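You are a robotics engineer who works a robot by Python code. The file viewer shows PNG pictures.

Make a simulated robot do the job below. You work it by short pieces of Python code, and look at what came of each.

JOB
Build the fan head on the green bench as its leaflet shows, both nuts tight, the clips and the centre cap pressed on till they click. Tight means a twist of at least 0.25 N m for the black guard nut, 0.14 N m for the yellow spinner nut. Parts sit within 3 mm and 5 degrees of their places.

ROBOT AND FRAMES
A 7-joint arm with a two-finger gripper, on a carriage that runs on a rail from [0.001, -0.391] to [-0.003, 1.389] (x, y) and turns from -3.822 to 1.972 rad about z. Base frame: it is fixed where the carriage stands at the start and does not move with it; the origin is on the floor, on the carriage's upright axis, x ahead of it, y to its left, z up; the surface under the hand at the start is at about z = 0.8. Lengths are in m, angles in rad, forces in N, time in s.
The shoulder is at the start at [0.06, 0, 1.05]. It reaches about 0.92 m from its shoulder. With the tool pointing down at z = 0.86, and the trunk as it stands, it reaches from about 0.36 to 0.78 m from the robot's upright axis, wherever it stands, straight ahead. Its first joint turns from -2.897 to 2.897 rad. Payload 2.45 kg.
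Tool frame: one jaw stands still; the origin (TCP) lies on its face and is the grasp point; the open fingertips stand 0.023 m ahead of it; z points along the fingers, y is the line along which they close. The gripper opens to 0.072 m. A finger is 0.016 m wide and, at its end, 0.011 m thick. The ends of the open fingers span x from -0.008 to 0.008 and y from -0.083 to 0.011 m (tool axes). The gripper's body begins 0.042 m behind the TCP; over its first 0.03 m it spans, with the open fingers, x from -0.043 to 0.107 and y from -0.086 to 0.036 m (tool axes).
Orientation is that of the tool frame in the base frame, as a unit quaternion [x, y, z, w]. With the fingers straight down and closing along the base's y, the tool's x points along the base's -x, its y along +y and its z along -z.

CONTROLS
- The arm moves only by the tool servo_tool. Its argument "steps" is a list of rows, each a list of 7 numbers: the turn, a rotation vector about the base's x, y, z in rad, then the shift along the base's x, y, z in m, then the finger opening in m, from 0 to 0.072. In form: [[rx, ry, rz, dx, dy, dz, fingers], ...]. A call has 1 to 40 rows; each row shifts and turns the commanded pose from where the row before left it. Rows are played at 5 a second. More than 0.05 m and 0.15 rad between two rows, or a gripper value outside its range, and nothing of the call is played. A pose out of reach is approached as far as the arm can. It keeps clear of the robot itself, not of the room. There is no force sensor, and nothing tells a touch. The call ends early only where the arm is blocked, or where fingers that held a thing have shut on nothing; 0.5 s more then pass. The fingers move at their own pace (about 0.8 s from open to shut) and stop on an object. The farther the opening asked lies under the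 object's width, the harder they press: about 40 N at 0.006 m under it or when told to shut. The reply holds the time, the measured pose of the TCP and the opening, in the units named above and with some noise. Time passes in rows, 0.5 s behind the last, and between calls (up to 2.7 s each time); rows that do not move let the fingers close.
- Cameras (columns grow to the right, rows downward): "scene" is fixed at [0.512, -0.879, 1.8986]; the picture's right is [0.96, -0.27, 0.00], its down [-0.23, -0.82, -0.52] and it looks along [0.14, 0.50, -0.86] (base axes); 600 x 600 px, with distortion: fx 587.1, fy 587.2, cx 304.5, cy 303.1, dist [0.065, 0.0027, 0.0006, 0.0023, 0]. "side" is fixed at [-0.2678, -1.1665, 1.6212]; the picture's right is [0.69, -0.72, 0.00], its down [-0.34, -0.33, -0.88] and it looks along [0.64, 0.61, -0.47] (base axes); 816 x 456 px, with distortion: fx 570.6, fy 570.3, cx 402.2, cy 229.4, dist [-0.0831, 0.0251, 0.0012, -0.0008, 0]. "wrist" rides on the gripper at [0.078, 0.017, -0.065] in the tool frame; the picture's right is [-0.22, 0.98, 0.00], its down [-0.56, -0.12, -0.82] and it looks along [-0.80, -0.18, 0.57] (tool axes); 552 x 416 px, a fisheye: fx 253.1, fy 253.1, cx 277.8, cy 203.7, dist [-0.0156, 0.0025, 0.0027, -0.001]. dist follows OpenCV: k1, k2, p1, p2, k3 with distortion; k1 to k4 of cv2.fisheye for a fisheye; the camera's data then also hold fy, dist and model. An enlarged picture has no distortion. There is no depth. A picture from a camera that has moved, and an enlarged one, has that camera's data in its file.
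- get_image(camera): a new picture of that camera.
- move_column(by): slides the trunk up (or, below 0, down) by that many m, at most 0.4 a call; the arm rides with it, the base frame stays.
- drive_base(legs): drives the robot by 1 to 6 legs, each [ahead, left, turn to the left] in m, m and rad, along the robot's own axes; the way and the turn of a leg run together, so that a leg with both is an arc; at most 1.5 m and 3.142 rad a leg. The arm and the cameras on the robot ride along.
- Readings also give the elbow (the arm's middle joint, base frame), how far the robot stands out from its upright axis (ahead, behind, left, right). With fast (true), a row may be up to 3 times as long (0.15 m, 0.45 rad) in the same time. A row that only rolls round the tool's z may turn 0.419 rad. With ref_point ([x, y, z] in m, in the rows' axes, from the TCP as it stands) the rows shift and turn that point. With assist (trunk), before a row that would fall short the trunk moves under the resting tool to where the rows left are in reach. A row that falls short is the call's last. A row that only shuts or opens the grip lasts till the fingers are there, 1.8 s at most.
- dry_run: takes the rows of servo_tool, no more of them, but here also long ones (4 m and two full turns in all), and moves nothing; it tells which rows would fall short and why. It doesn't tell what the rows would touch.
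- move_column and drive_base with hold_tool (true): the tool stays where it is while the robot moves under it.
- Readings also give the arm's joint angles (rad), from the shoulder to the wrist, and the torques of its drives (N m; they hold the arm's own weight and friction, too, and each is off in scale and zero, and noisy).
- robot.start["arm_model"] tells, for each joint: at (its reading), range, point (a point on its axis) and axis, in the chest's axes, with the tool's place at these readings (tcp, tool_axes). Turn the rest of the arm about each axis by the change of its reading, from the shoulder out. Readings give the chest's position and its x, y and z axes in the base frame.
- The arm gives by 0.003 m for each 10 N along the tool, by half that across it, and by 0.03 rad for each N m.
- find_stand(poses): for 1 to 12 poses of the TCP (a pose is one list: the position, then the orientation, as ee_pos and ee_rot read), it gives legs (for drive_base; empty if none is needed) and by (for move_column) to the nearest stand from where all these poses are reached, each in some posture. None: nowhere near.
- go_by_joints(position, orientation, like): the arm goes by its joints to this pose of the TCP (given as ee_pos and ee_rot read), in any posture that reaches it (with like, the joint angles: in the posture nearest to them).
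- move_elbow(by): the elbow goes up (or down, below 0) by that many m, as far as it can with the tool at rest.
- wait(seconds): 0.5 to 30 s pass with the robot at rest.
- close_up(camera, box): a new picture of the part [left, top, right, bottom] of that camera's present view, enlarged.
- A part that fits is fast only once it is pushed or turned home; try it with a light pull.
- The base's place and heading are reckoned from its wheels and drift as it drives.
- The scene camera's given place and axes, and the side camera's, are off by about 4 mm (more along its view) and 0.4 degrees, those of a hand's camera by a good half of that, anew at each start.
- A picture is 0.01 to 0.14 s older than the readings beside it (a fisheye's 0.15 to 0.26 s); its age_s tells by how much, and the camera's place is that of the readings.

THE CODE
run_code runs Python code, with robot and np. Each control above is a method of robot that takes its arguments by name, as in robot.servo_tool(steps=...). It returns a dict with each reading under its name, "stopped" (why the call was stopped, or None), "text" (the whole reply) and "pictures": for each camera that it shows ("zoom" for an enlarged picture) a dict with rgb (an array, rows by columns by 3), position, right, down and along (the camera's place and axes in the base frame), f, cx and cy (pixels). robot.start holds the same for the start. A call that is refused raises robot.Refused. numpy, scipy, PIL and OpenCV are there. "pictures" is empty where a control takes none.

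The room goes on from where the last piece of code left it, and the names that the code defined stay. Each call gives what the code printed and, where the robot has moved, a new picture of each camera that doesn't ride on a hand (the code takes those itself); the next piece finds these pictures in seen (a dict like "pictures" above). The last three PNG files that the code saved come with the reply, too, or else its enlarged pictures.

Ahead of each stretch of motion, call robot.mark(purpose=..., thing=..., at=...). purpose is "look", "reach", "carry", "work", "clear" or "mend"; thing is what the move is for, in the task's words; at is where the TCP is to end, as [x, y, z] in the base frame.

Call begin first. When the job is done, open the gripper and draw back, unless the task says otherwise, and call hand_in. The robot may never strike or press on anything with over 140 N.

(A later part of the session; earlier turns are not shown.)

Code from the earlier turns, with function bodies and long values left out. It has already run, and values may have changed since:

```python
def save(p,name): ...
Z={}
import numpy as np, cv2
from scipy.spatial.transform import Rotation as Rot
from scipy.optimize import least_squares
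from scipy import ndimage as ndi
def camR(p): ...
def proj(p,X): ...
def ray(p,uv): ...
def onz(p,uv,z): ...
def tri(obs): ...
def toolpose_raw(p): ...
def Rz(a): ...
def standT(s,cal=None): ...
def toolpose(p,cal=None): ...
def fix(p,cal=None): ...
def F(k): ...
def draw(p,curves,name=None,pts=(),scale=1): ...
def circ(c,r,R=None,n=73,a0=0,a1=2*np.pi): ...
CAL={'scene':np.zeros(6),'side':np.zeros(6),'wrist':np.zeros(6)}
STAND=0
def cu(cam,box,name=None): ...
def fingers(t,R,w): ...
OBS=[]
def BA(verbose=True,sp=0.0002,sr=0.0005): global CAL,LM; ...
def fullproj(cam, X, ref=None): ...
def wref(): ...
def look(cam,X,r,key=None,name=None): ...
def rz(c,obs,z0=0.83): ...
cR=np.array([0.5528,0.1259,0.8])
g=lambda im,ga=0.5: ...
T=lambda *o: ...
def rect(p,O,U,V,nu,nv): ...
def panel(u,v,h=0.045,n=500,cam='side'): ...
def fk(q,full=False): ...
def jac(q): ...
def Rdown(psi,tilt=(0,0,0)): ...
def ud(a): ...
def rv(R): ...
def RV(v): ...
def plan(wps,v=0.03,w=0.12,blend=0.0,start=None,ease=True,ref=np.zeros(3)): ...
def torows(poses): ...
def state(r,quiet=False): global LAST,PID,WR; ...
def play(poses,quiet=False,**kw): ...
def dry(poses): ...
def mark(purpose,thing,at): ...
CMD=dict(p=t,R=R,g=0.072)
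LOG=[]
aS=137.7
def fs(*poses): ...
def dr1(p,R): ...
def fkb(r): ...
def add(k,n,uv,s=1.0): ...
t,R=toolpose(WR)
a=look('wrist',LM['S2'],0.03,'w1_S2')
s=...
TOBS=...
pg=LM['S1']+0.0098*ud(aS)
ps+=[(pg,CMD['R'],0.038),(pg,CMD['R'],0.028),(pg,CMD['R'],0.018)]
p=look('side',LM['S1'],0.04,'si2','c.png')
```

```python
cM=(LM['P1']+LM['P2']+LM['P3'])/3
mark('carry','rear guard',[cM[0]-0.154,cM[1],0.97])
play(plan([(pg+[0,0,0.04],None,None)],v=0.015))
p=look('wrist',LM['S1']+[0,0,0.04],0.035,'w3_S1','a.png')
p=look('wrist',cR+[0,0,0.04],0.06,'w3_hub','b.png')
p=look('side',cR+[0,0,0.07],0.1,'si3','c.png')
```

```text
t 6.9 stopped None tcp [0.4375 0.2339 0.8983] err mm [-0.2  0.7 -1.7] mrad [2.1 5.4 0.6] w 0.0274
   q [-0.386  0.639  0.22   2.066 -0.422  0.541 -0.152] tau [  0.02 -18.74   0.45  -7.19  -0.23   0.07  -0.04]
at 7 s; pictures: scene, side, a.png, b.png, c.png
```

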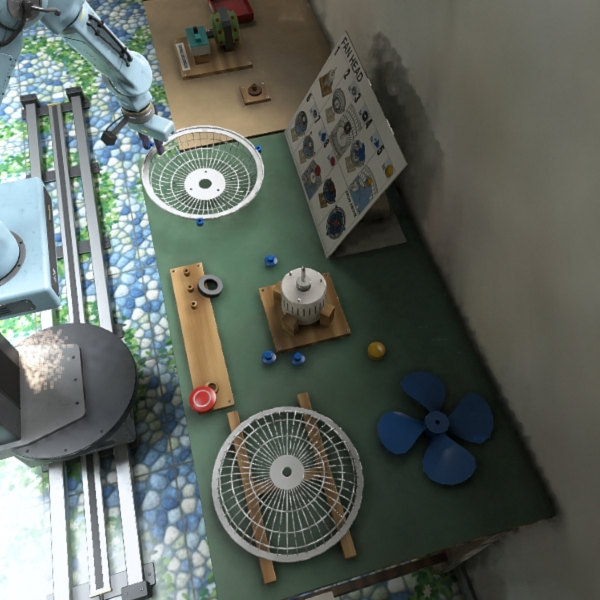

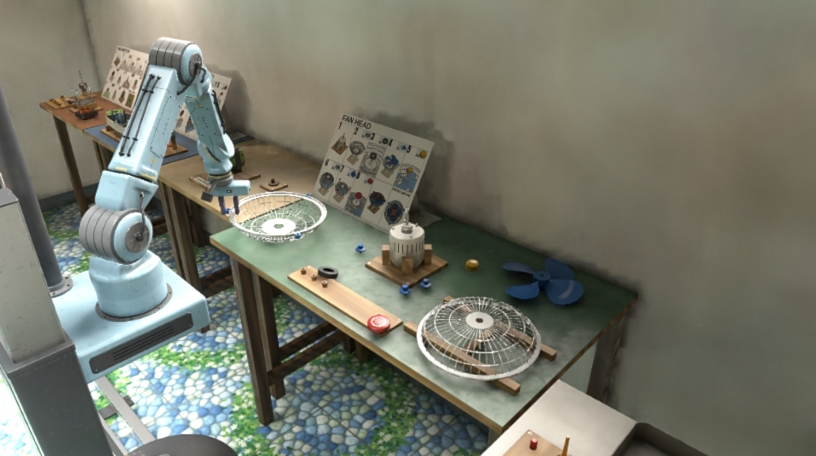

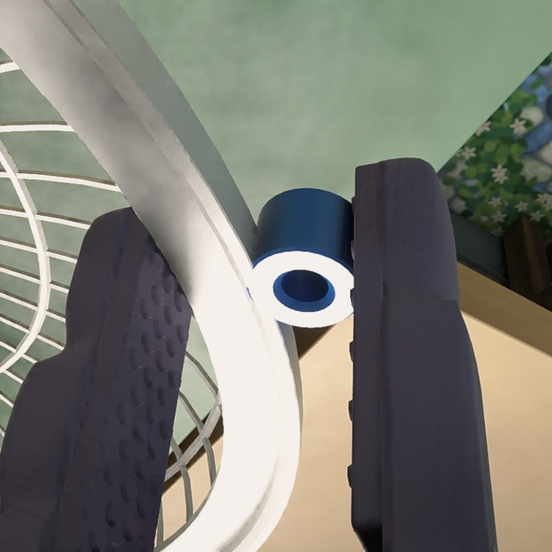

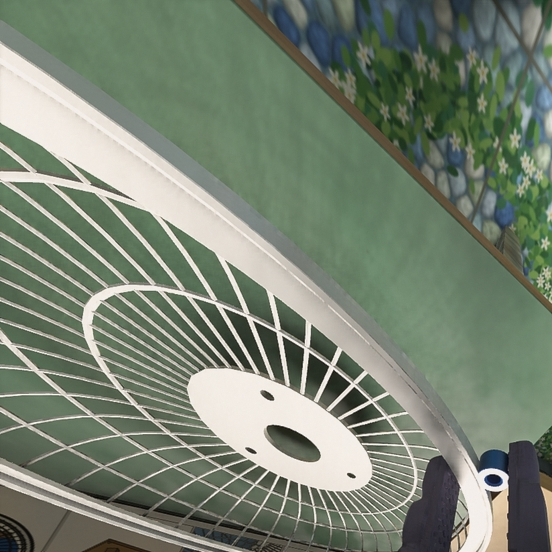

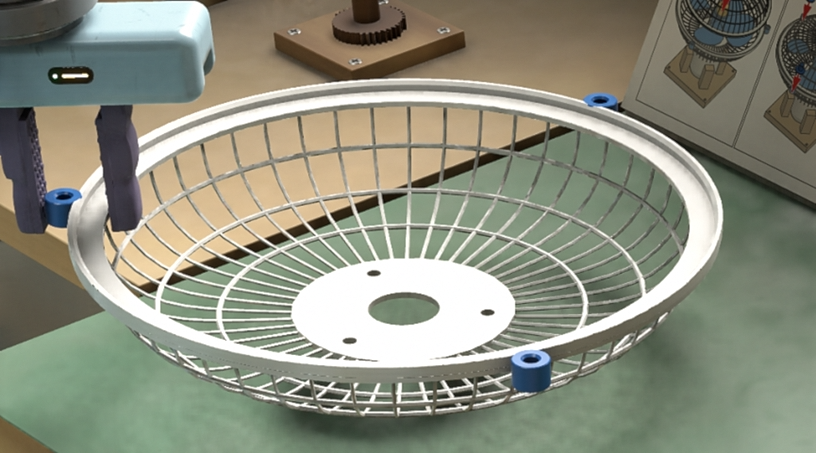

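```python
GM={'H1':0.037*ud(120)+[0,0,.003],'H2':0.037*ud(240)+[0,0,.003],'H3':0.037*ud(0)+[0,0,.003],'S1':0.1464*ud(180)+[0,0,.0512],'S2':0.1464*ud(60)+[0,0,.0512],'S3':0.1464*ud(300)+[0,0,.0512]}
def fitpose(M,obs,t0,R0):
    f=lambda x:np.concatenate([proj(F(k),x[:3]+RV(x[3:])@R0@M[n])-uv for k,n,uv in obs])
    s=least_squares(f,np.r_[t0,0,0,0],loss='soft_l1',f_scale=2,x_scale=0.001); print('res',s.fun.round(1)); return s.x[:3],RV(s.x[3:])@R0
def tiltyaw(R): return np.degrees(R[:2,2]).round(2), round(np.degrees(np.arctan2(R[1,0]-R[0,1],R[0,0]+R[1,1])),2)
tg,Rg=fitpose(GM,[('w3_S1','S1',(304,289.5)),('w3_hub','H1',(351,475.5)),('w3_hub','H2',(267,396)),('w3_hub','H3',(251,451)),
 ('si3','H1',(373.5,273)),('si3','H2',(349.5,341)),('si3','H3',(488,312.5)),('si3','S1',(63,194)),('si3','S2',(600,100)),('si3','S3',(531,358))],cR+[0,0,0.04],Rz(np.radians(-42)))
print(tg,tiltyaw(Rg)); t,R=toolpose(WR); g_in=(R.T@(tg-t),R.T@Rg); print(g_in)
print([np.linalg.norm(LM[s]-(LM['S1']+LM['S2']+LM['S3'])/3) for s in['S1','S2','S3']],[np.linalg.norm(LM[s]-(LM['H1']+LM['H2']+LM['H3'])/3) for s in['H1','H2','H3']])
```

```text
res [ 0.7 -0.   0.4 -1.3 -0.1 -2.4  0.3 -2.1  0.5 -0.4  0.5 -1.1 -0.3 -0.4  0.3 -0.5  0.7 -0.5  1.3  0.1]
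[0.5445 0.1285 0.8282] (array([ 3.18, -3.07]), np.float64(-44.07))
(array([ 0.0059, -0.1505,  0.0693]), array([[ 0.0313, -0.9995,  0.0044],
       [-0.9969, -0.0315, -0.0717],
       [ 0.0718, -0.0022, -0.9974]]))
[np.float64(0.14678636150145488), np.float64(0.14660418260456987), np.float64(0.14660262027107995)] [np.float64(0.03708019682230038), np.float64(0.03703693651390227), np.float64(0.037113246727126)]
at 7 s; pictures: none, as the robot has not moved
```

```python
def tool_for(tobj,Robj,inhand):
    R=Robj@inhand[1].T; return np.array(tobj)-R@inhand[0],R
a=tool_for([0.55,0.10,0.97],Rz(np.radians(-35)),g_in); b=tool_for([0.60,-0.07,1.025],Rz(np.radians(-18)),g_in); c=tool_for([cM[0],cM[1],1.012],np.eye(3),g_in)
ps=plan([(*a,None),(*b,None),(*c,None)],v=0.028,blend=3); print(len(ps)); dry(ps)
play(ps)
t,R=toolpose(WR); tg,Rg=t+R@g_in[0],R@g_in[1]
p=look('wrist',tg,0.05,'w4_hub','a.png')
p=look('side',tg+[0,0,0.02],0.1,'si4','b.png')
p=look('scene',tg+[0,0,0.03],0.16,'sc4','c.png')
for k in ['w4_hub','si4','sc4']: print(k,{n:proj(F(k),tg+Rg@GM[n]).round(1) for n in GM})
```

```text
24
every row is in reach
t 12.2 stopped None tcp [ 0.5257 -0.2647  1.0707] err mm [ 0.  -0.2  0.4] mrad [-3.  -2.3 -2.9] w 0.0274
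   q [ 0.672  0.503  0.208  1.627 -0.389  1.121 -2.351] tau [ -0.88 -20.26   0.49 -11.54   0.06  -0.21   0.06]
w4_hub {'H1': array([484. , 405.3]), 'H2': array([292.1, 222.2]), 'H3': array([256.5, 347.8]), 'S1': array([807.5, 418.3]), 'S2': array([418. , 641.2]), 'S3': array([-2011.3,  -383.3])}
si4 {'H1': array([327. , 254.6]), 'H2': array([430.3, 296.6]), 'H3': array([462.7, 238. ]), 'S1': array([161.6, 264.3]), 'S2': array([321. ,  48.5]), 'S3': array([736.2, 194.5])}
sc4 {'H1': array([252.1, 295.7]), 'H2': array([282.7, 388.4]), 'H3': array([365.4, 318.8]), 'S1': array([ 24.4, 341.5]), 'S2': array([365.,  77.]), 'S3': array([510., 444.])}
at 12 s; pictures: scene, side, a.png, b.png, c.png
```

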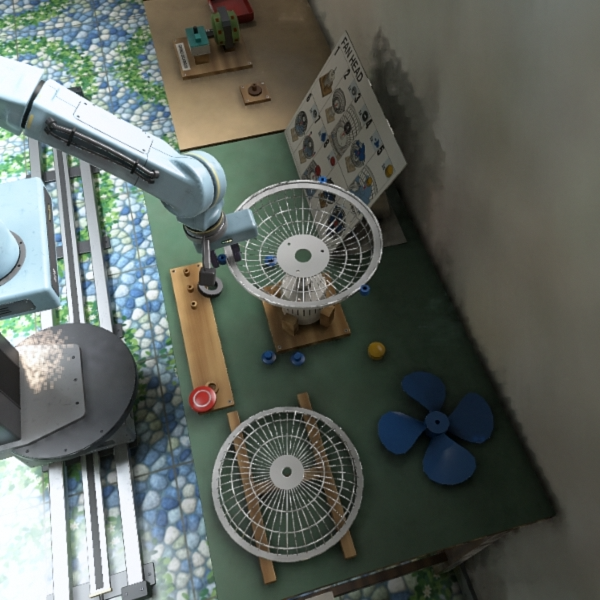

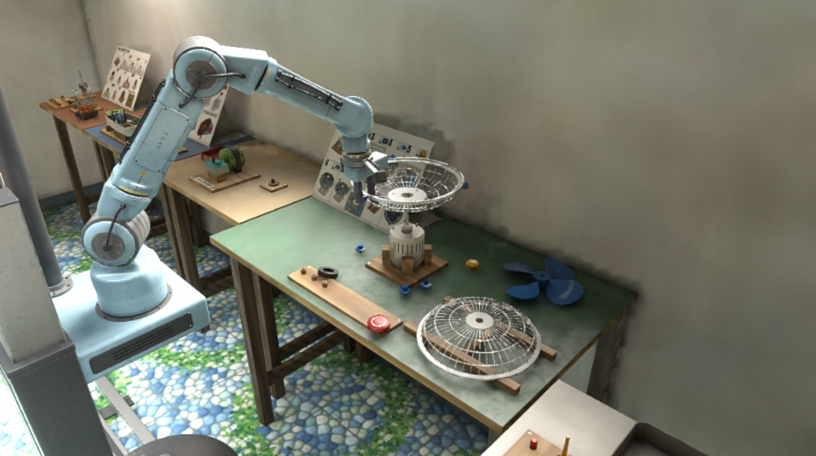

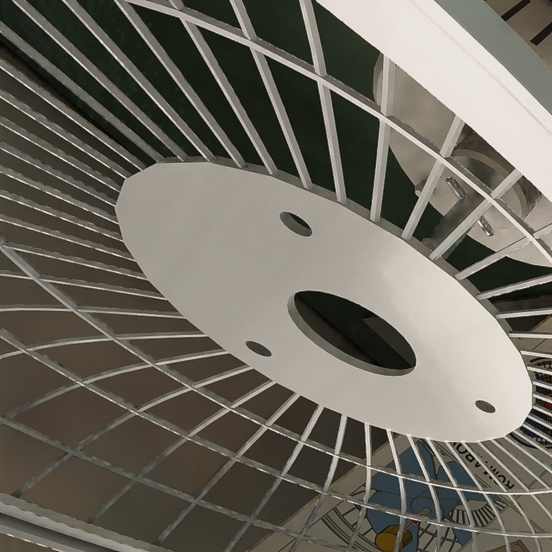

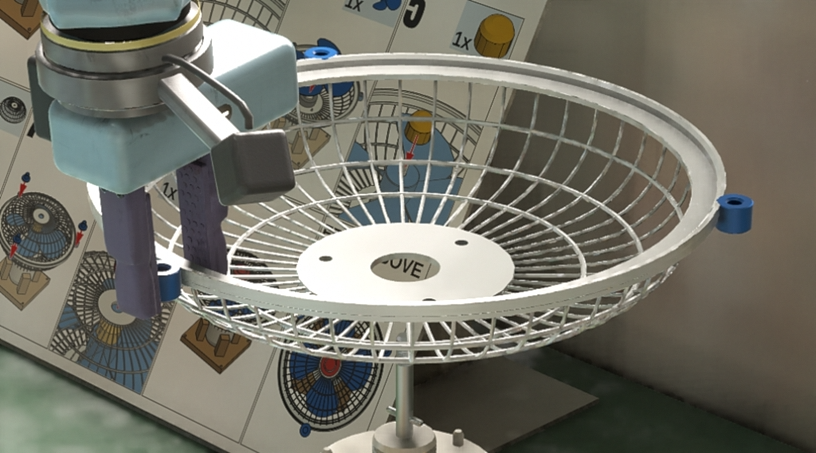

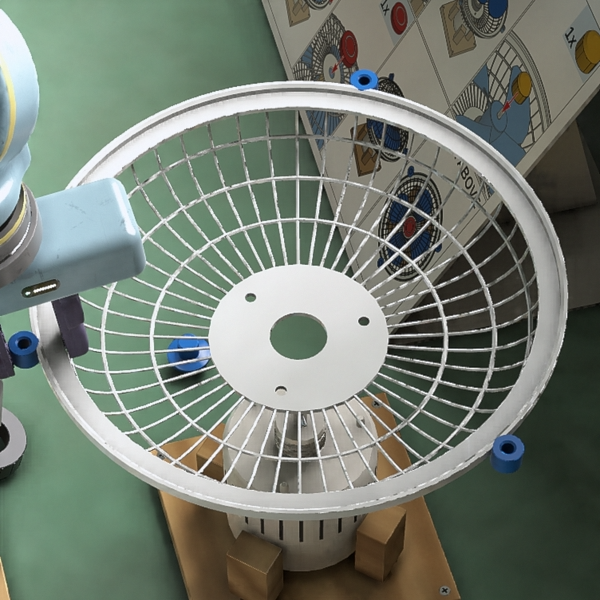

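```python
o4=[('w4_hub','H1',(485.3,406.5)),('w4_hub','H2',(296,223.5)),('w4_hub','H3',(258.5,348.8)),
('si4','H1',(325.5,258.5)),('si4','H3',(461,242.5)),('si4','S2',(319.5,52.5)),('si4','S3',(735.5,201)),
('sc4','H1',(250.5,297.5)),('sc4','H2',(281,390.5)),('sc4','H3',(363.5,321.3)),('sc4','S1',(23.5,343)),('sc4','S2',(363.8,79.5)),('sc4','S3',(508,447.5))]
for k,n,uv in o4: add(k,n+'_4',uv)
def tiles(cam,names,r,pre,name,cols=3,sz=None):
    ims=[]
    for n in names:
        X=LM[n] if isinstance(n,str) else n[1]; n=n if isinstance(n,str) else n[0]
        p=look(cam,X,r,pre+'_'+n); uv=proj(fix(p),X); print(pre+'_'+n,uv.round(1),'px/mm',round(p['f']/1000/((X-fix(p)['position'])@fix(p)['along']),1))
        ims.append(draw(fix(p),[],pts=[uv]))
    save(np.hstack(ims),name)
save(WR,'c.png')
tiles('wrist',['MS1',('nut',np.array([0.501,-0.153,0.82]))],0.035,'w4','a.png')
tiles('wrist',['BS1','BS2'],0.02,'w4','b.png')
```

```text
w4_MS1 [288.8 294.6] px/mm 6.4
w4_nut [262.2 293. ] px/mm 6.3
w4_BS1 [272.7 281.8] px/mm 5.5
w4_BS2 [273.3 276.1] px/mm 5.4
at 12 s; pictures: c.png, a.png, b.png
```

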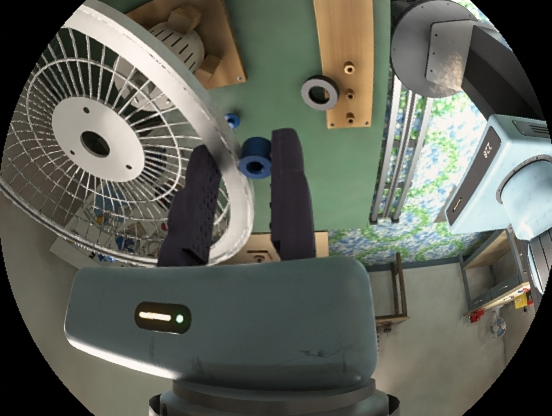

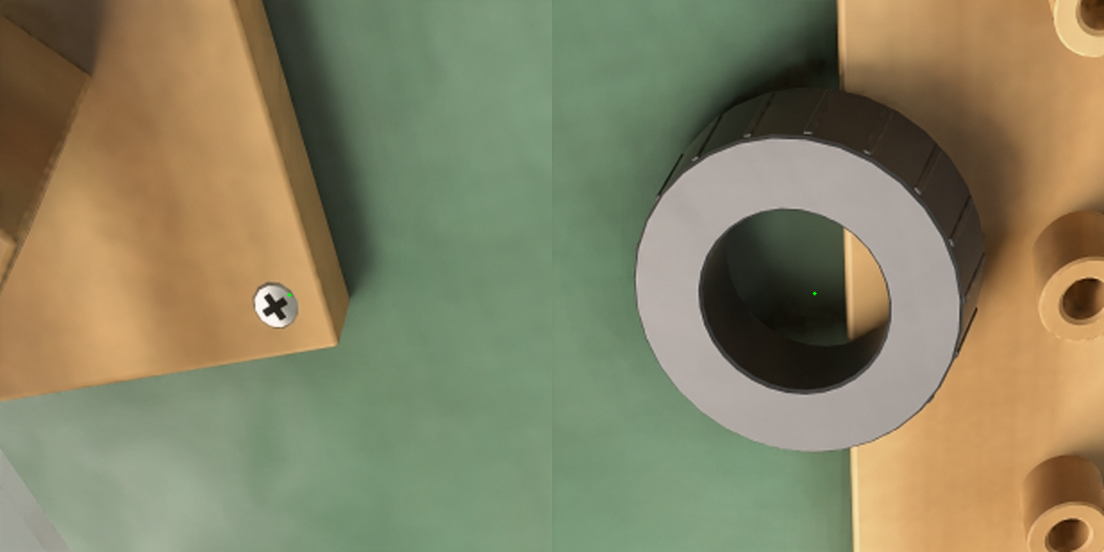

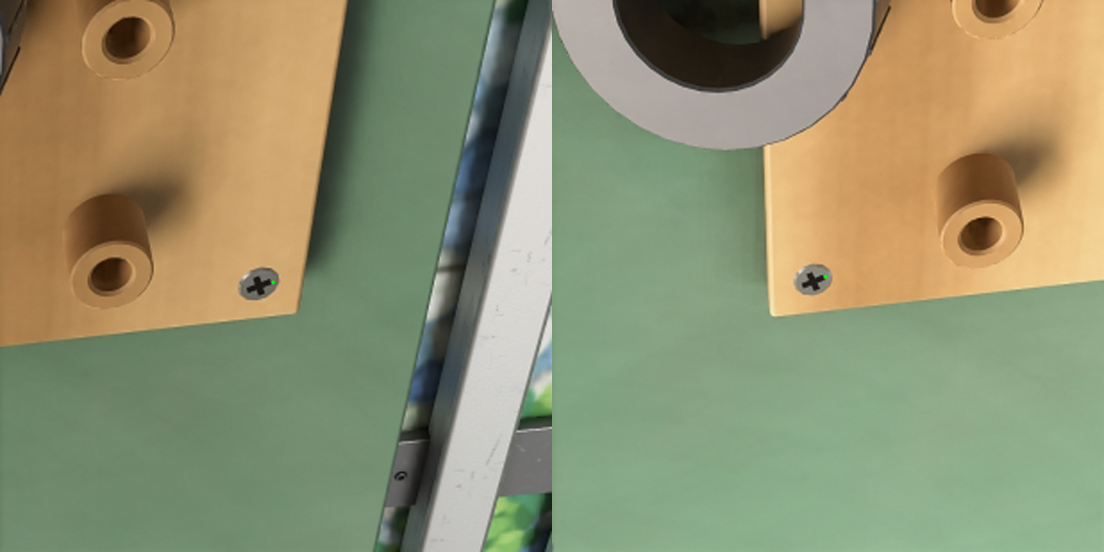

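```python
add('w4_MS1','MS1',(274.5,306),1.5);add('w4_BS1','BS1',(258.5,285.5),1.5);add('w4_BS2','BS2',(260.5,281),1.5)
Z['w4']=WR
BA(['P1','P2','P3','ST','MS1','MS2','MS3','MS4','BS1','BS2','BS3','H1'],sp=0.0006,sr=0.001)
for k in CAL:
    if k.startswith('pose'): print(k,CAL[k]*1000)
GM={k:(v if k[0]=='H' else v*[0.1466/0.1464,0.1466/0.1464,1]) for k,v in GM.items()}
tg,Rg=fitpose(GM,o4,tg,Rg);print(tg,tiltyaw(Rg)); t,R=toolpose(WR); g_in=(R.T@(tg-t),R.T@Rg); print(g_in)
cM=(LM['P1']+LM['P2']+LM['P3'])/3; print(cM,sum(LM['MS%d'%i] for i in (1,2,3,4))/4,[np.degrees(np.arctan2(*(LM[s]-cM)[1::-1])) for s in['P1','P2','P3']])
```

```text
cost 15.3 n 86
scene [ 1.07  0.49 -1.    0.32 -0.05 -0.28] +- [2.34 1.79 2.13 1.35 1.75 1.6 ]
side [-1.57 -2.25  0.29 -3.81  3.24  1.76] +- [2.69 2.38 2.27 1.23 1.53 1.7 ]
wrist [-0.4   0.44 -1.34 -4.27 -5.01 -5.22] +- [0.49 0.56 0.58 1.39 1.34 1.71]
fing [-0.01  0.33  0.01 -0.07  0.    0.  ] +- [0.19 0.43 0.3  0.16 1.   1.  ]
BS1 [ 0.4298 -0.0878  0.81  ] [0.58 0.67 0.82] 4
BS2 [ 0.4859 -0.0874  0.81  ] [0.58 0.66 0.82] 4
BS3 [ 0.4877 -0.4237  0.81  ] [0.93 0.89 0.82] 3
H1 [0.5617 0.165  0.8021] [0.66 0.67 0.74] 4
MS1 [ 0.6098 -0.1929  0.8141] [0.66 0.67 0.9 ] 4
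MS2 [ 0.6103 -0.3367  0.8141] [0.84 0.81 0.9 ] 3
MS3 [ 0.7544 -0.3365  0.8141] [0.98 0.92 0.9 ] 2
MS4 [ 0.7539 -0.1921  0.8141] [0.85 0.86 0.9 ] 2
P1 [ 0.6632 -0.2325  0.9161] [1.02 1.09 1.05] 3
P2 [ 0.6636 -0.2966  0.9161] [1.05 1.1  1.05] 3
P3 [ 0.7193 -0.2643  0.9161] [1.09 1.13 1.05] 3
ST [ 0.682  -0.2643  0.9793] [1.06 1.15 1.32] 3
pose0 [ 0.2057  0.2836 -0.0423  0.0631 -0.3558  0.5092]
pose1 [ 0.1459 -0.0769  0.3374 -0.2144 -0.2781  0.0558]
poseg0 [-0.0676 -1.224  -0.0774  0.      0.      0.    ]
poseg1 [ 0.0099 -2.061  -0.0044  0.      0.      0.    ]
pose4 [-0.3443 -0.1813 -0.285  -0.104   0.5133 -0.196 ]
res [-0.3 -0.6 -0.3  0.8  0.8 -0.4 -0.1  0.1  0.2  0.1  0.5 -0.4 -0.  -0.3 -0.1  0.2 -0.1  0.1  0.   0.  -0.9  0.3  0.1 -0.3  0.3  0.2]
[ 0.681  -0.2654  1.0114] (array([-0.  , -0.01]), np.float64(-0.07))
(array([ 0.0045, -0.1508,  0.0703]), array([[ 0.0294, -0.9995,  0.0077],
       [-0.9969, -0.0299, -0.0734],
       [ 0.0736, -0.0056, -0.9973]]))
[ 0.682  -0.2645  0.9161] [ 0.6821 -0.2645  0.8141] [np.float64(120.50378063312323), np.float64(-119.813725129933), np.float64(0.24676762122078644)]
at 12 s; pictures: none, as the robot has not moved
```

```python
open('/workdir/lib5.py','w').write('''
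def edgefit(keys,model,x0,ks=(10,5,3,2),name=None,prior=None,thr=3,sig=1.0,crop=True):
    """model(x,cam)-> list of curves (n,3); fits x to picture edges"""
    P=[F(k) if isinstance(k,str) else k for k in keys]; I=[cv2.GaussianBlur((255*(p['rgb']/255.)**0.7).astype(np.float32),(0,0),sig) for p in P]
    x=np.array(x0,float)
    for k in ks:
        D=[]
        for p,im in zip(P,I):
            d=[]
            for c in model(x,p):
                uv=proj(p,c); tn=np.gradient(uv,axis=0); n=np.stack([tn[:,1],-tn[:,0]],1); n/=np.linalg.norm(n,axis=1)[:,None]+1e-12
                s=np.arange(-k-1,k+1.01,0.25); S=(uv[:,None]+s[None,:,None]*n[:,None]).astype(np.float32)
                v=np.stack([ndi.map_coordinates(im[...,j],[S[...,1],S[...,0]],order=1,mode='nearest') for j in range(3)],-1)
                gr=np.linalg.norm(v[:,8:]-v[:,:-8],axis=2)/2; s2=s[4:-4]
                j=(gr*np.exp(-0.5*(s2/(1.0*k))**2)).argmax(1); gm=gr[np.arange(len(j)),j]
                jj=j.copy()
                for _ in range(6):
                    up=gr[np.arange(len(j)),np.minimum(jj+1,len(s2)-1)]>gr[np.arange(len(j)),jj]; dn=gr[np.arange(len(j)),np.maximum(jj-1,0)]>gr[np.arange(len(j)),jj]; jj=jj+up-(dn&~up)
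                H,W=im.shape[:2]; ok=(gm>thr)&(jj>0)&(jj<len(s2)-1)&(uv[:,0]>2)&(uv[:,0]<W-3)&(uv[:,1]>2)&(uv[:,1]<H-3)
                if 'mask' in p:
                    ok&=p['mask'][np.clip(uv[:,1].round().astype(int),0,H-1),np.clip(uv[:,0].round().astype(int),0,W-1)]>0
                d.append((uv+s2[jj][:,None]*n,n,ok))
            D.append(d)
        def f(x,sep=False):
            r=[np.concatenate([(((proj(p,c)-q)*n).sum(1))[ok] for c,(q,n,ok) in zip(model(x,p),d)]) for p,d in zip(P,D)]
            if sep: return r
            if prior is not None: r.append(np.repeat((x-np.array(x0))/np.array(prior)/10,100))
            return np.concatenate(r)
        x=least_squares(f,x,loss='cauchy',f_scale=max(0.7,k/3),x_scale=0.001).x
    print('edge fit:',[(len(r),round(float(np.median(np.abs(r))),2)) for r in f(x,True)])
    if name: show(P,lambda p:model(x,p),name)
    return x
def show(P,model,name,h=500):
    P=[F(k) if isinstance(k,str) else k for k in P]; ims=[]
    for p in P:
        cs=model(p); uv=proj(p,np.vstack(cs)); H,W=p['rgb'].shape[:2]; uv=np.clip(uv,0,[W,H]); c=(uv.min(0)+uv.max(0))/2; r=(uv.max(0)-uv.min(0)).max()*0.62
        sc=h/(2*r); q=dict(p); q['rgb']=cv2.warpAffine((255*(p['rgb']/255.)**0.75).astype(np.uint8),np.array([[sc,0,-(c[0]-r)*sc],[0,sc,-(c[1]-r)*sc]]),(h,h),flags=cv2.INTER_CUBIC)
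        q['f']=p['f']*sc;q['cx']=(p['cx']-c[0]+r)*sc;q['cy']=(p['cy']-c[1]+r)*sc
        im=draw(q,cs); ims.append((0.6*im+0.4*q['rgb']).astype(np.uint8))
    if len(ims)>3:
        if len(ims)%2: ims.append(0*ims[0])
        n=len(ims)//2; save(np.vstack([np.hstack(ims[:n]),np.hstack(ims[n:])]),name)
    else: save(np.hstack(ims),name)
def near(c,r,R,p,half=80,n=41,far=False):
    R=np.eye(3) if R is None else R
    d=R.T@(np.array(p['position'])-c); a=np.arctan2(d[1],d[0])+(np.pi if far else 0); return circ(c,r,R,n,a-np.radians(half),a+np.radians(half))
def cmd_for(t,R):
    """commanded pose for a wanted true tool pose, given the stand's offset"""
    Rs,ts=standT(STAND); return Rs.T@(np.array(t)-ts),Rs.T@R
def shift(tobj,Robj,tnew,Rnew):
    """commanded pose that takes a held thing from (tobj,Robj) to (tnew,Rnew)"""
    Rs,ts=standT(STAND); dR=Rnew@Robj.T; p=Rs@CMD['p']+ts; return cmd_for(np.array(tnew)+dR@(p-tobj),dR@Rs@CMD['R'])
''')
exec(open('/workdir/lib5.py').read())
cM=np.array([0.6820,-0.2645,0]); RM=Rz(np.radians(0.2))
c=tool_for(cM+[0,0,0.936],RM,g_in)
play(plan([(*c,None)],v=0.015))
def rear_model(x,p):
    R=RV(x[3:6])@RM; t=x[:3]
    cs=[circ(t+R@[0,0,.003],x[6],R,61),circ(t+R@[0,0,.003],x[7],R,73)]+[circ(t+R@GM[h],x[8],R,21) for h in('H1','H2','H3')]
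    if p.get('wide'): cs+=[circ(t+R@GM[h],0.0078,R,21) for h in('S1','S2','S3')]
    return cs
def meas_rear(k,tg,Rg):
    look('wrist',tg,0.05,'w%d_hub'%k);look('side',tg,0.04,'si%d'%k);look('scene',tg,0.05,'sc%d'%k);look('scene',tg+[0,0,.04],0.165,'scw%d'%k)['wide']=1
    x=edgefit(['w%d_hub'%k,'si%d'%k,'sc%d'%k,'scw%d'%k],rear_model,np.r_[tg,rv(Rg@RM.T),0.016,0.0498,0.003],name='a.png',ks=(6,4,3,2))
    print(x); return x[:3],RV(x[3:6])@RM
t,R=toolpose(WR); tg,Rg=meas_rear(5,t+R@g_in[0],R@g_in[1]); print(tg,tiltyaw(Rg))
```

```text
t 14.1 stopped None tcp [ 0.5265 -0.2641  0.9941] err mm [ 0.2  0.6 -0.9] mrad [ 0.6  1.5 -4.6] w 0.0274
   q [ 0.665  0.599  0.197  1.717 -0.353  0.899 -2.26 ] tau [ -0.68 -21.04   0.49 -10.58   0.05  -0.24   0.05]
edge fit: [(104, 1.07), (180, 0.28), (189, 0.34), (258, 0.27)]
[ 0.6818 -0.2654  0.9359 -0.      0.0006 -0.0057  0.0157  0.0488  0.0031]
[ 0.6818 -0.2654  0.9359] (array([0.03, 0.  ]), np.float64(-0.13))
at 14 s; pictures: scene, side, a.png
```

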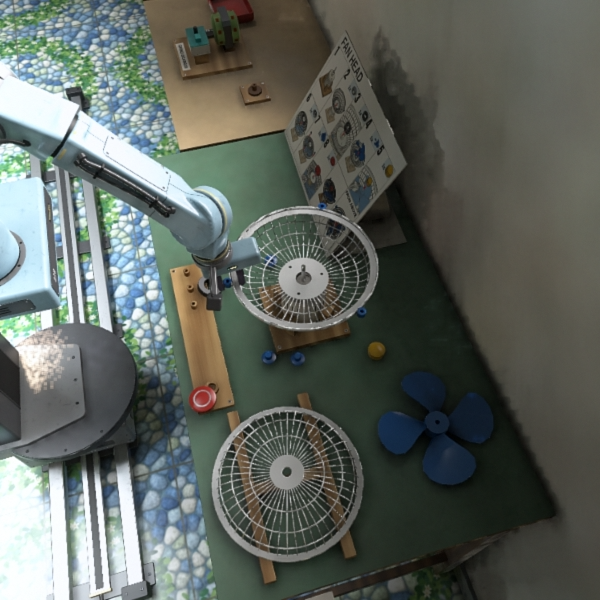

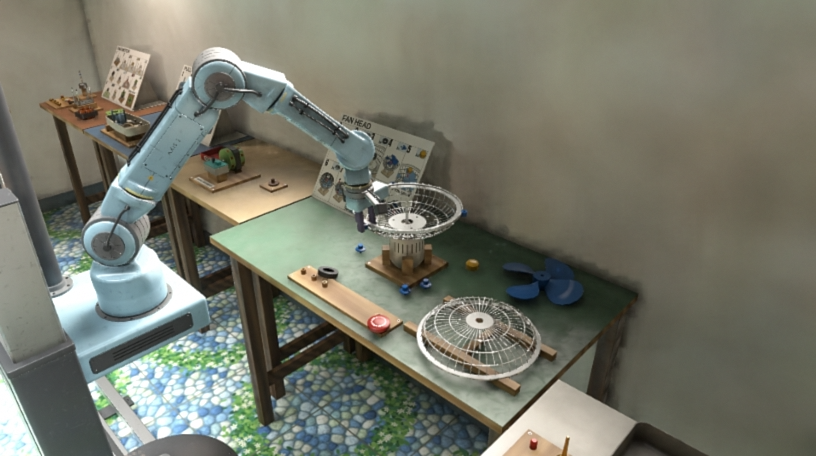

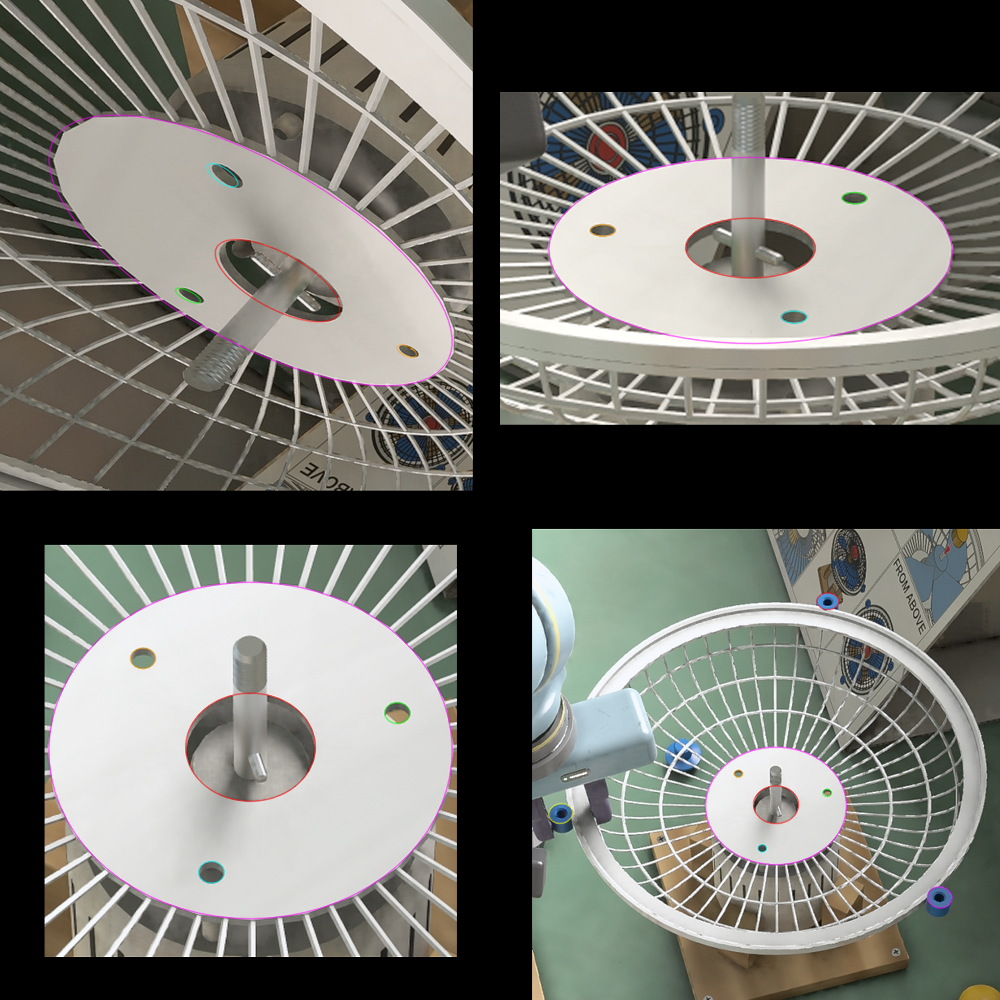

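```python
a=shift(tg,Rg,cM+[0,0,0.933],RM); b=shift(tg,Rg,cM+[0,0,0.909],RM)
play(plan([(*a,None),(*b,None)],v=0.004))
t,R=toolpose(WR); tg,Rg=meas_rear(6,t+R@g_in[0],R@g_in[1]); print(tg,tiltyaw(Rg))
```

```text
t 16.1 stopped None tcp [ 0.5268 -0.2652  0.9678] err mm [ 0.3 -0.5 -0.2] mrad [-3.  -2.2 -2.6] w 0.0274
   q [ 0.661  0.641  0.194  1.738 -0.346  0.82  -2.231] tau [ -1.17 -18.88   1.4  -11.29   0.09  -0.66  -0.07]
edge fit: [(62, 1.07), (160, 0.38), (161, 0.31), (225, 0.31)]
[ 0.6826 -0.2643  0.9104 -0.0016 -0.0075  0.0009  0.0158  0.0488  0.0031]
[ 0.6826 -0.2643  0.9104] (array([-0.43,  0.09]), np.float64(0.25))
at 16 s; pictures: scene, side, a.png
```

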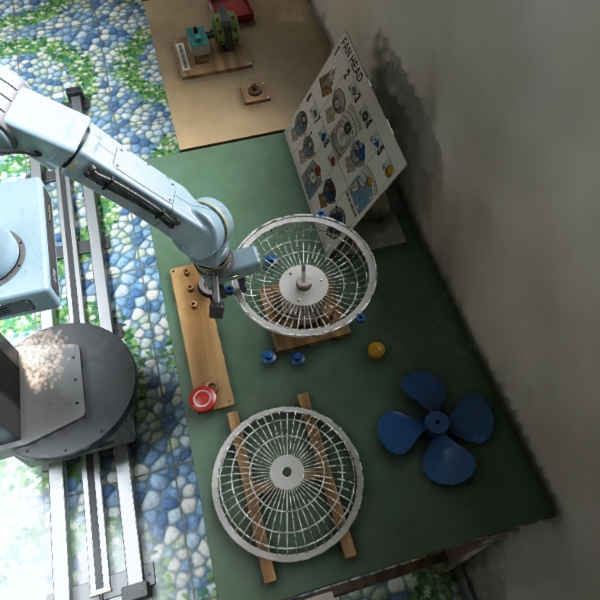

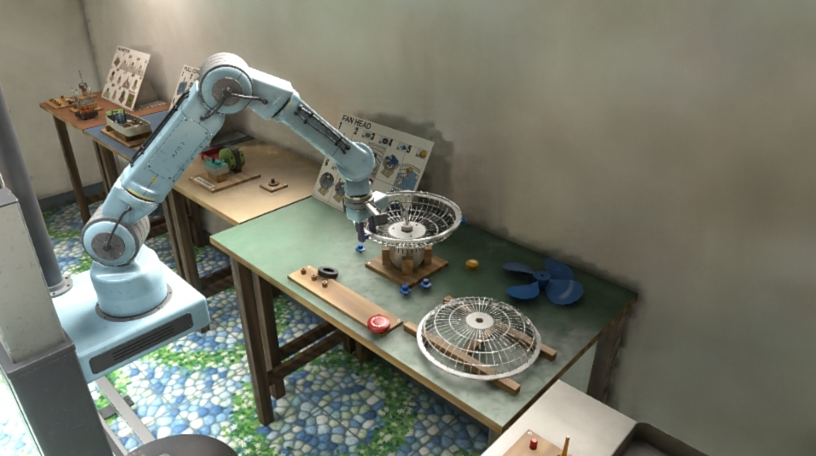

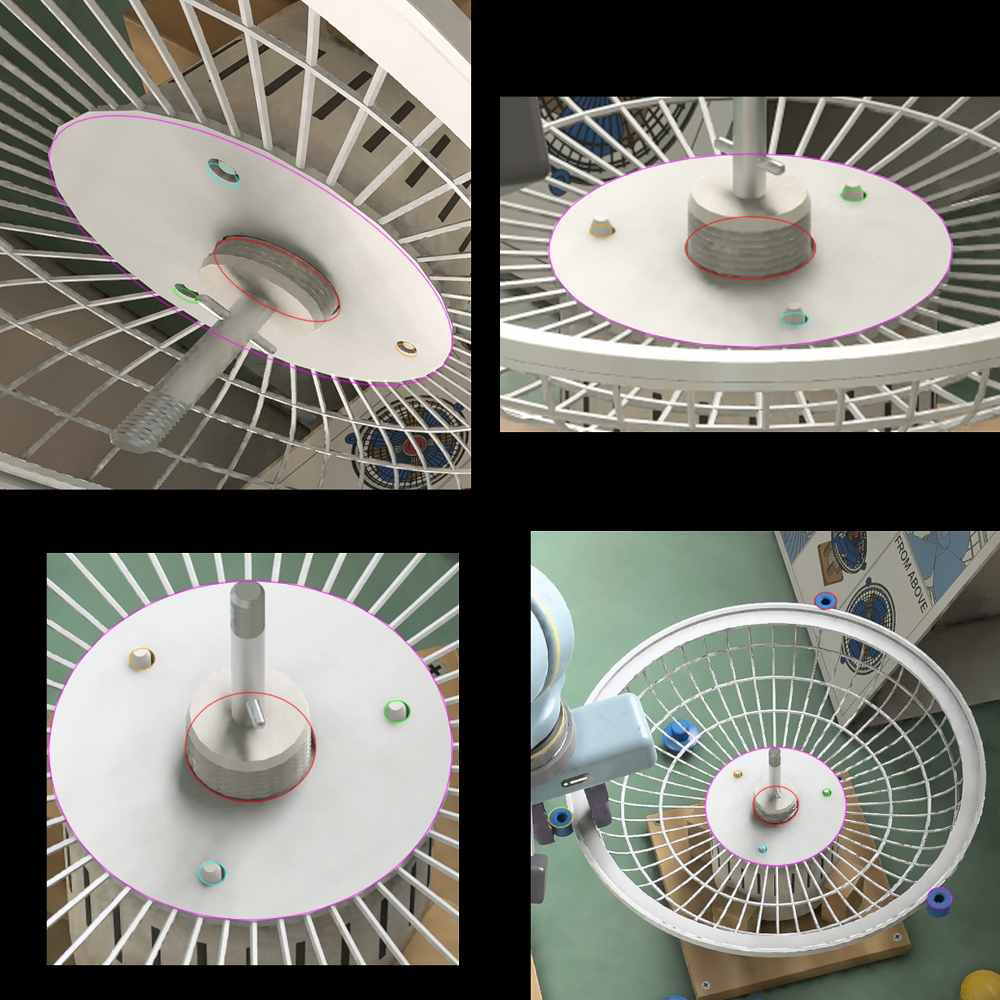

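```python
def axR(a,b): return RV([a,b,0])
def nut_model(x,p):
    R=axR(x[3],x[4]); t=x[:3]   # top centre
    return [circ(t,x[5],R,61),circ(t,x[6],R,49),near(t-R@[0,0,x[7]],x[5],R,p,70)]
look('wrist',[0.501,-0.153,0.82],0.035,'w6_nut')
xn=edgefit(['sc_nut','si_nut','w4_nut','w6_nut'],nut_model,[0.5025,-0.1522,0.8213,0,0.28,0.025,0.015,0.014],ks=(16,10,6,4,2),name='a.png'); print(xn)
tiles('wrist',['ST'],0.015,'w6','b.png')
a=look('scene',LM['ST'],0.02,'sc_ST');b=look('side',LM['ST'],0.02,'si_ST2')
show(['sc_ST','si_ST2','w6_ST'],lambda p:[circ(LM['ST'],0.003),circ(LM['ST']-[0,0,0.0135],0.004)],'c.png',400)
```

```text
edge fit: [(145, 0.25), (139, 0.44), (145, 0.55), (13, 0.88)]
[ 0.5031 -0.1525  0.8218 -0.0045  0.3308  0.0267  0.0158  0.014 ]
w6_ST [302.1 272. ] px/mm 11.3
at 16 s; pictures: a.png, b.png, c.png
```

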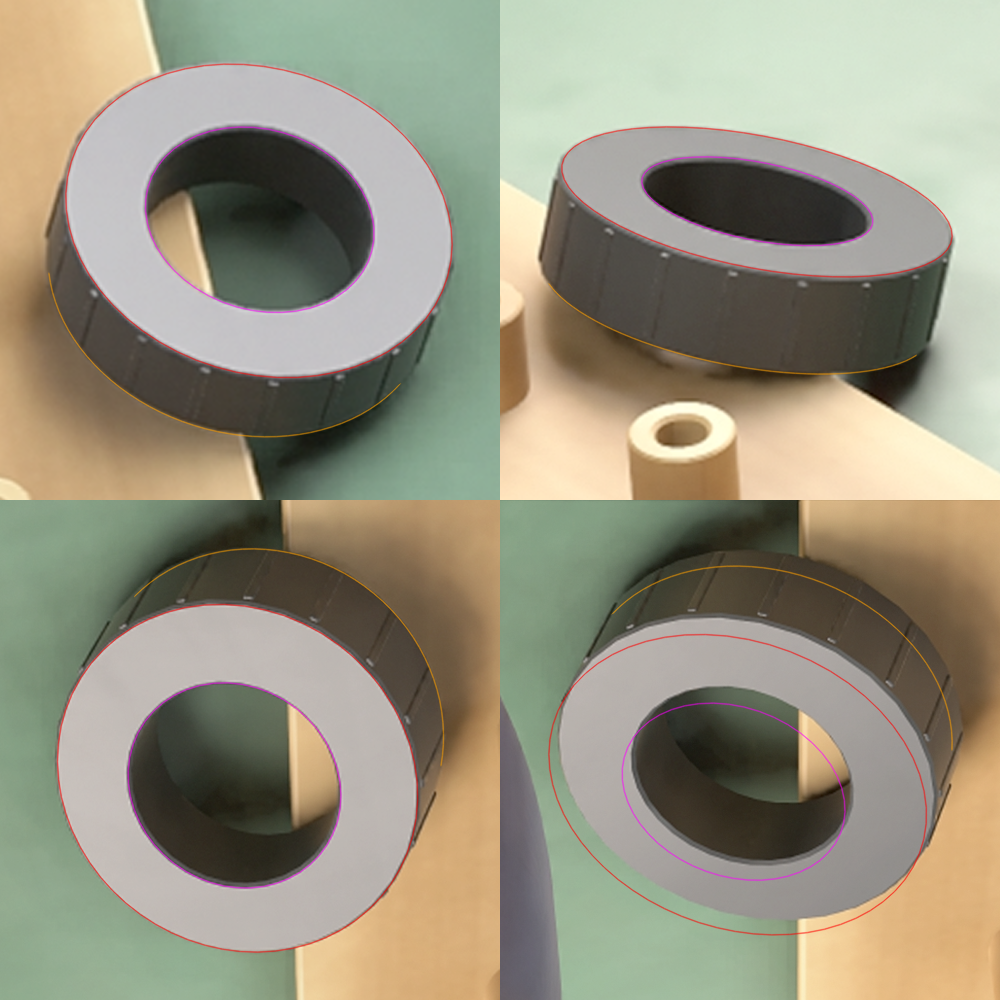

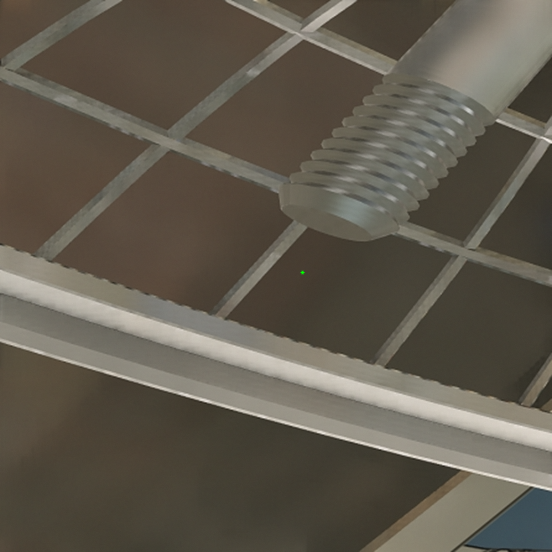

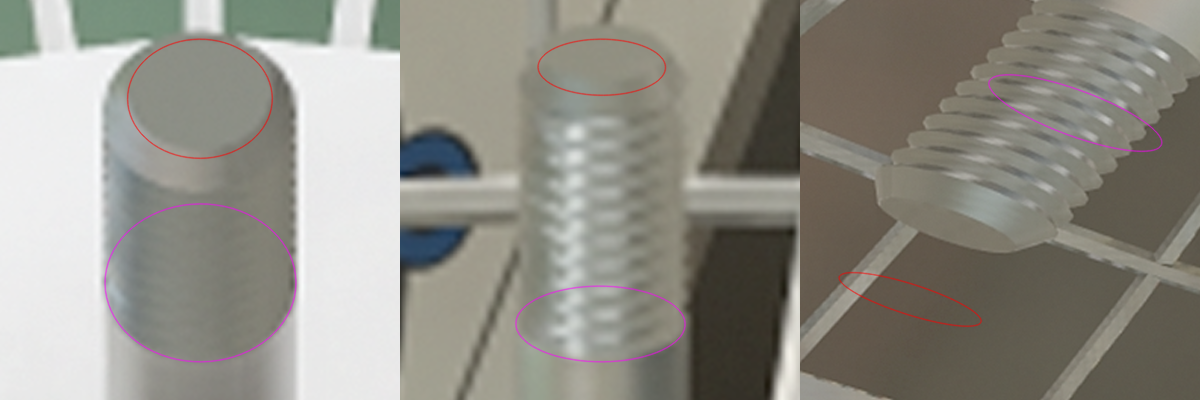

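```python
tiles('wrist',['BS1','BS2'],0.02,'w6','a.png')
tiles('wrist',['MS1','C1'],0.02,'w6','b.png')
save(np.hstack([Z['w5_hub']['rgb'],Z['w6_hub']['rgb']]),'c.png')
for k in ['w6_hub','w6_nut','w6_ST','w6_BS1']: print(k,toolpose_raw(Z[k])[0],Z[k]['age_s'],Z[k]['f'],Z[k]['cx'],Z[k]['cy'],Z[k]['along'])
for l in LOG:
    p,R=fk(l['q']); print(l['pid'],'cam-cmd',((l['t']-l['cp'])*1000).round(1),'ee-cmd',((l['ee']-l['cp'])*1000).round(1),'fk-cmd',((p+[0,0,1.05]-l['cp'])*1000).round(1),'fk-cam',((p+[0,0,1.05]-l['t'])*1000).round(1),(rv(R@l['R'].T)*1000).round(1))
print(LAST['text'])
```

```text
w6_BS1 [269.8 278.5] px/mm 6.5
w6_BS2 [273.9 278.8] px/mm 6.3
w6_MS1 [283.9 285.6] px/mm 7.8
w6_C1 [279.3 279.9] px/mm 6.4
w6_hub [ 0.5268 -0.2652  0.9678] 0.231 547.5 855.9 495.6 [ 0.1924  0.8011 -0.5669]
w6_nut [ 0.5268 -0.2652  0.9678] 0.231 2023.8 -146.6 798.9 [ 0.1924  0.8011 -0.5669]
w6_ST [ 0.5268 -0.2652  0.9678] 0.231 1425.4 2044.6 191.6 [ 0.1924  0.8011 -0.5669]
w6_BS1 [ 0.5268 -0.2652  0.9678] 0.231 2059.2 -617.0 555.1 [ 0.1924  0.8011 -0.5669]
1 cam-cmd [-1.3 -0.6 -2.5] ee-cmd [-1.4 -2.2 -0.7] fk-cmd [-0.8 -1.5 -0.9] fk-cam [ 0.4 -0.8  1.6] [ 0.3 -1.5  0.8]
2 cam-cmd [ 0.2  0.  -1.2] ee-cmd [ 1.   1.1 -1.7] fk-cmd [ 0.   0.8 -1.3] fk-cam [-0.2  0.7 -0.1] [-1.6  0.2  0.3]
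3 cam-cmd [-0.2  0.7 -1.7] ee-cmd [ 0.2  0.5 -1.3] fk-cmd [-0.7  1.2 -1.3] fk-cam [-0.6  0.5  0.4] [-0.  -1.3  0.1]
4 cam-cmd [ 0.  -0.2  0.4] ee-cmd [-0.8  0.8  1.4] fk-cmd [-0.9  0.4  0. ] fk-cam [-0.9  0.6 -0.3] [1.  2.1 1.7]
5 cam-cmd [ 0.2  0.6 -0.9] ee-cmd [ 0.2 -0.2 -0.6] fk-cmd [-0.9 -0.4 -0.1] fk-cam [-1.1 -1.1  0.8] [-1.1 -0.2 -0.6]
6 cam-cmd [ 0.3 -0.5 -0.2] ee-cmd [ 0.2  0.1 -0.4] fk-cmd [ 0.5 -0.3 -0.4] fk-cam [ 0.3  0.3 -0.2] [-0.  -0.1 -1.3]
time: 16.1
ee_pos: [0.5268, -0.2646, 0.9676]
ee_rot: [0.719, -0.694, 0.031, -0.024]
grip_width: 0.0274
joint angles: [0.661, 0.641, 0.194, 1.738, -0.346, 0.82, -2.231]
joint torques: [-1.17, -18.88, 1.4, -11.29, 0.09, -0.66, -0.07]
elbow: [0.2807, -0.1628, 1.3558]
joints allow a turn about the tool's z of: [6.283, -1.222]
trunk travel left (down, up): [-0.533, 0.057]
robot x, y, heading: [0.0008, -0.0031, -0.006]
stands out: [0.601, 0.228, 1.599, 0.601]
chest position: [-0.0007, -0.0, 1.0507]
chest axes: [[1.0, 0.0, 0.0007], [0.0, 1.0, -0.0001], [-0.0007, 0.0001, 1.0]]
at 16 s; pictures: a.png, b.png, c.png
```

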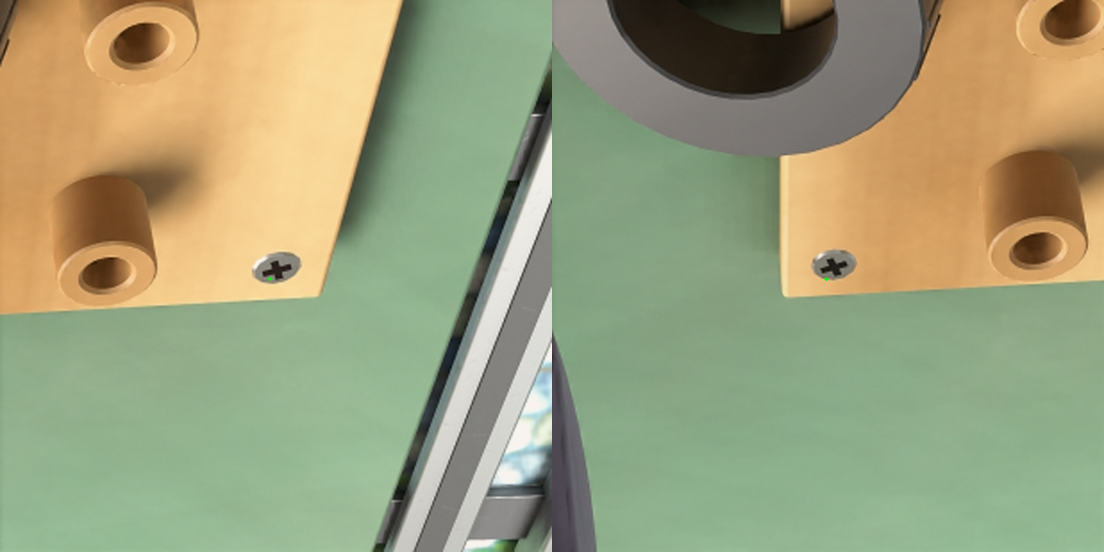

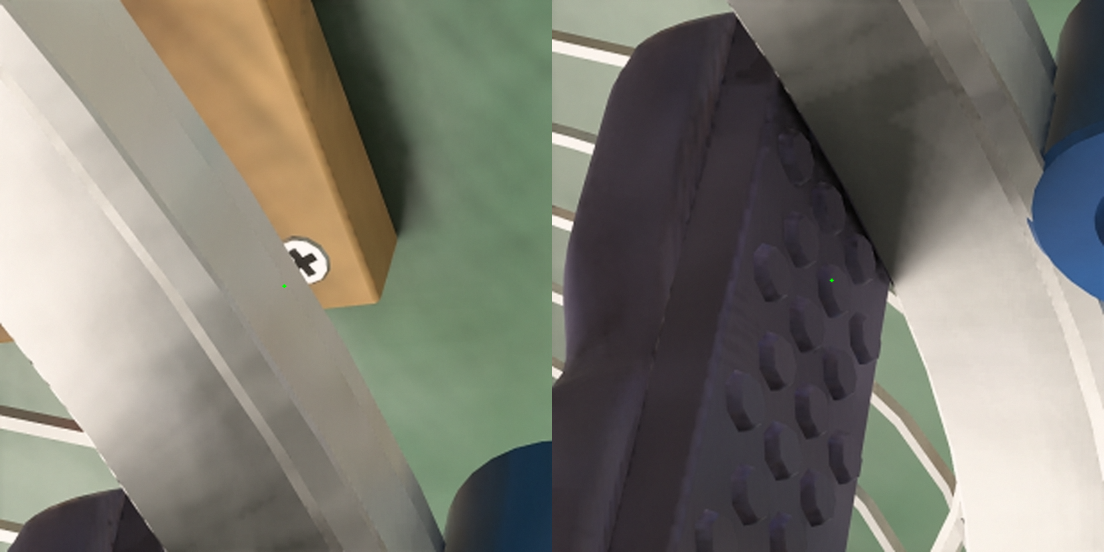

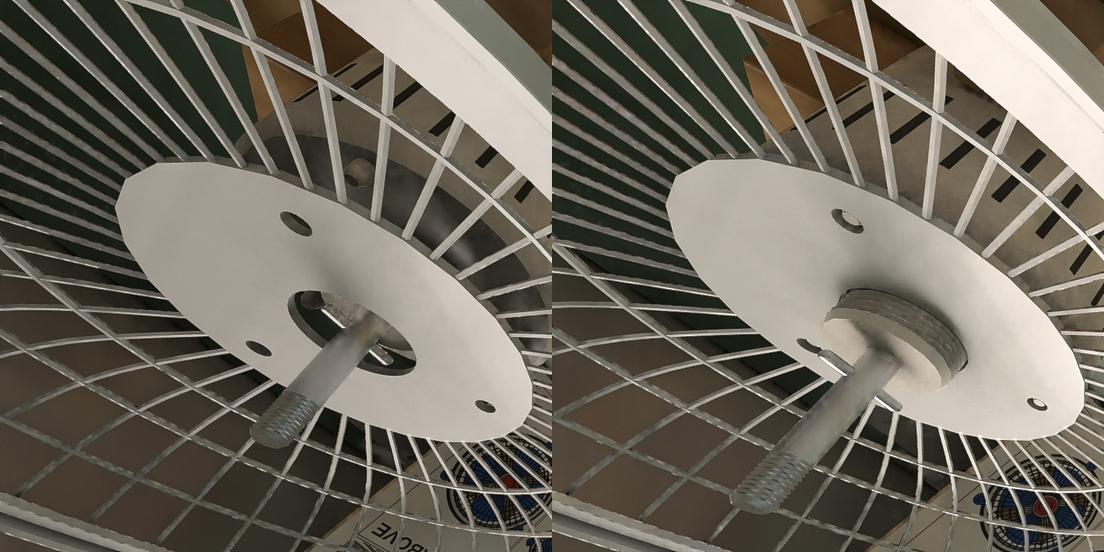

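```python
state(robot.wait(seconds=0.5))
tiles('wrist',['BS1','BS2'],0.02,'w7','a.png')
tiles('wrist',['MS1','ST'],0.02,'w7','b.png')
look('wrist',[0.501,-0.153,0.82],0.035,'w7_nut')
t,R=toolpose(WR); Z['w7']=WR
look('wrist',tg,0.05,'w7_hub')
p=look('side',t+R@[0,-0.015,0.01],0.03,'si_g7');a=draw(fix(p),fingers(t,R,0.029))
p=look('scene',t+R@[0,-0.015,0.01],0.03,'sc_g7');b=draw(fix(p),fingers(t,R,0.029))
save(np.hstack([a[:,150:650],b[80:533,50:550]]),'c.png')
```

```text
t 16.6 stopped None tcp [ 0.5268 -0.2653  0.9677] err mm [ 0.2 -0.6 -0.3] mrad [-2.2 -3.3 -2.4] w 0.0274
   q [ 0.663  0.641  0.195  1.74  -0.346  0.819 -2.232] tau [ -1.78 -19.44   1.21 -11.15   0.07  -0.7   -0.04]
w7_BS1 [270.7 278.5] px/mm 6.5
w7_BS2 [274.6 278.4] px/mm 6.3
w7_MS1 [284.5 284.7] px/mm 7.8
w7_ST [320.2 270.4] px/mm 8.2
at 17 s; pictures: scene, side, a.png, b.png, c.png
```

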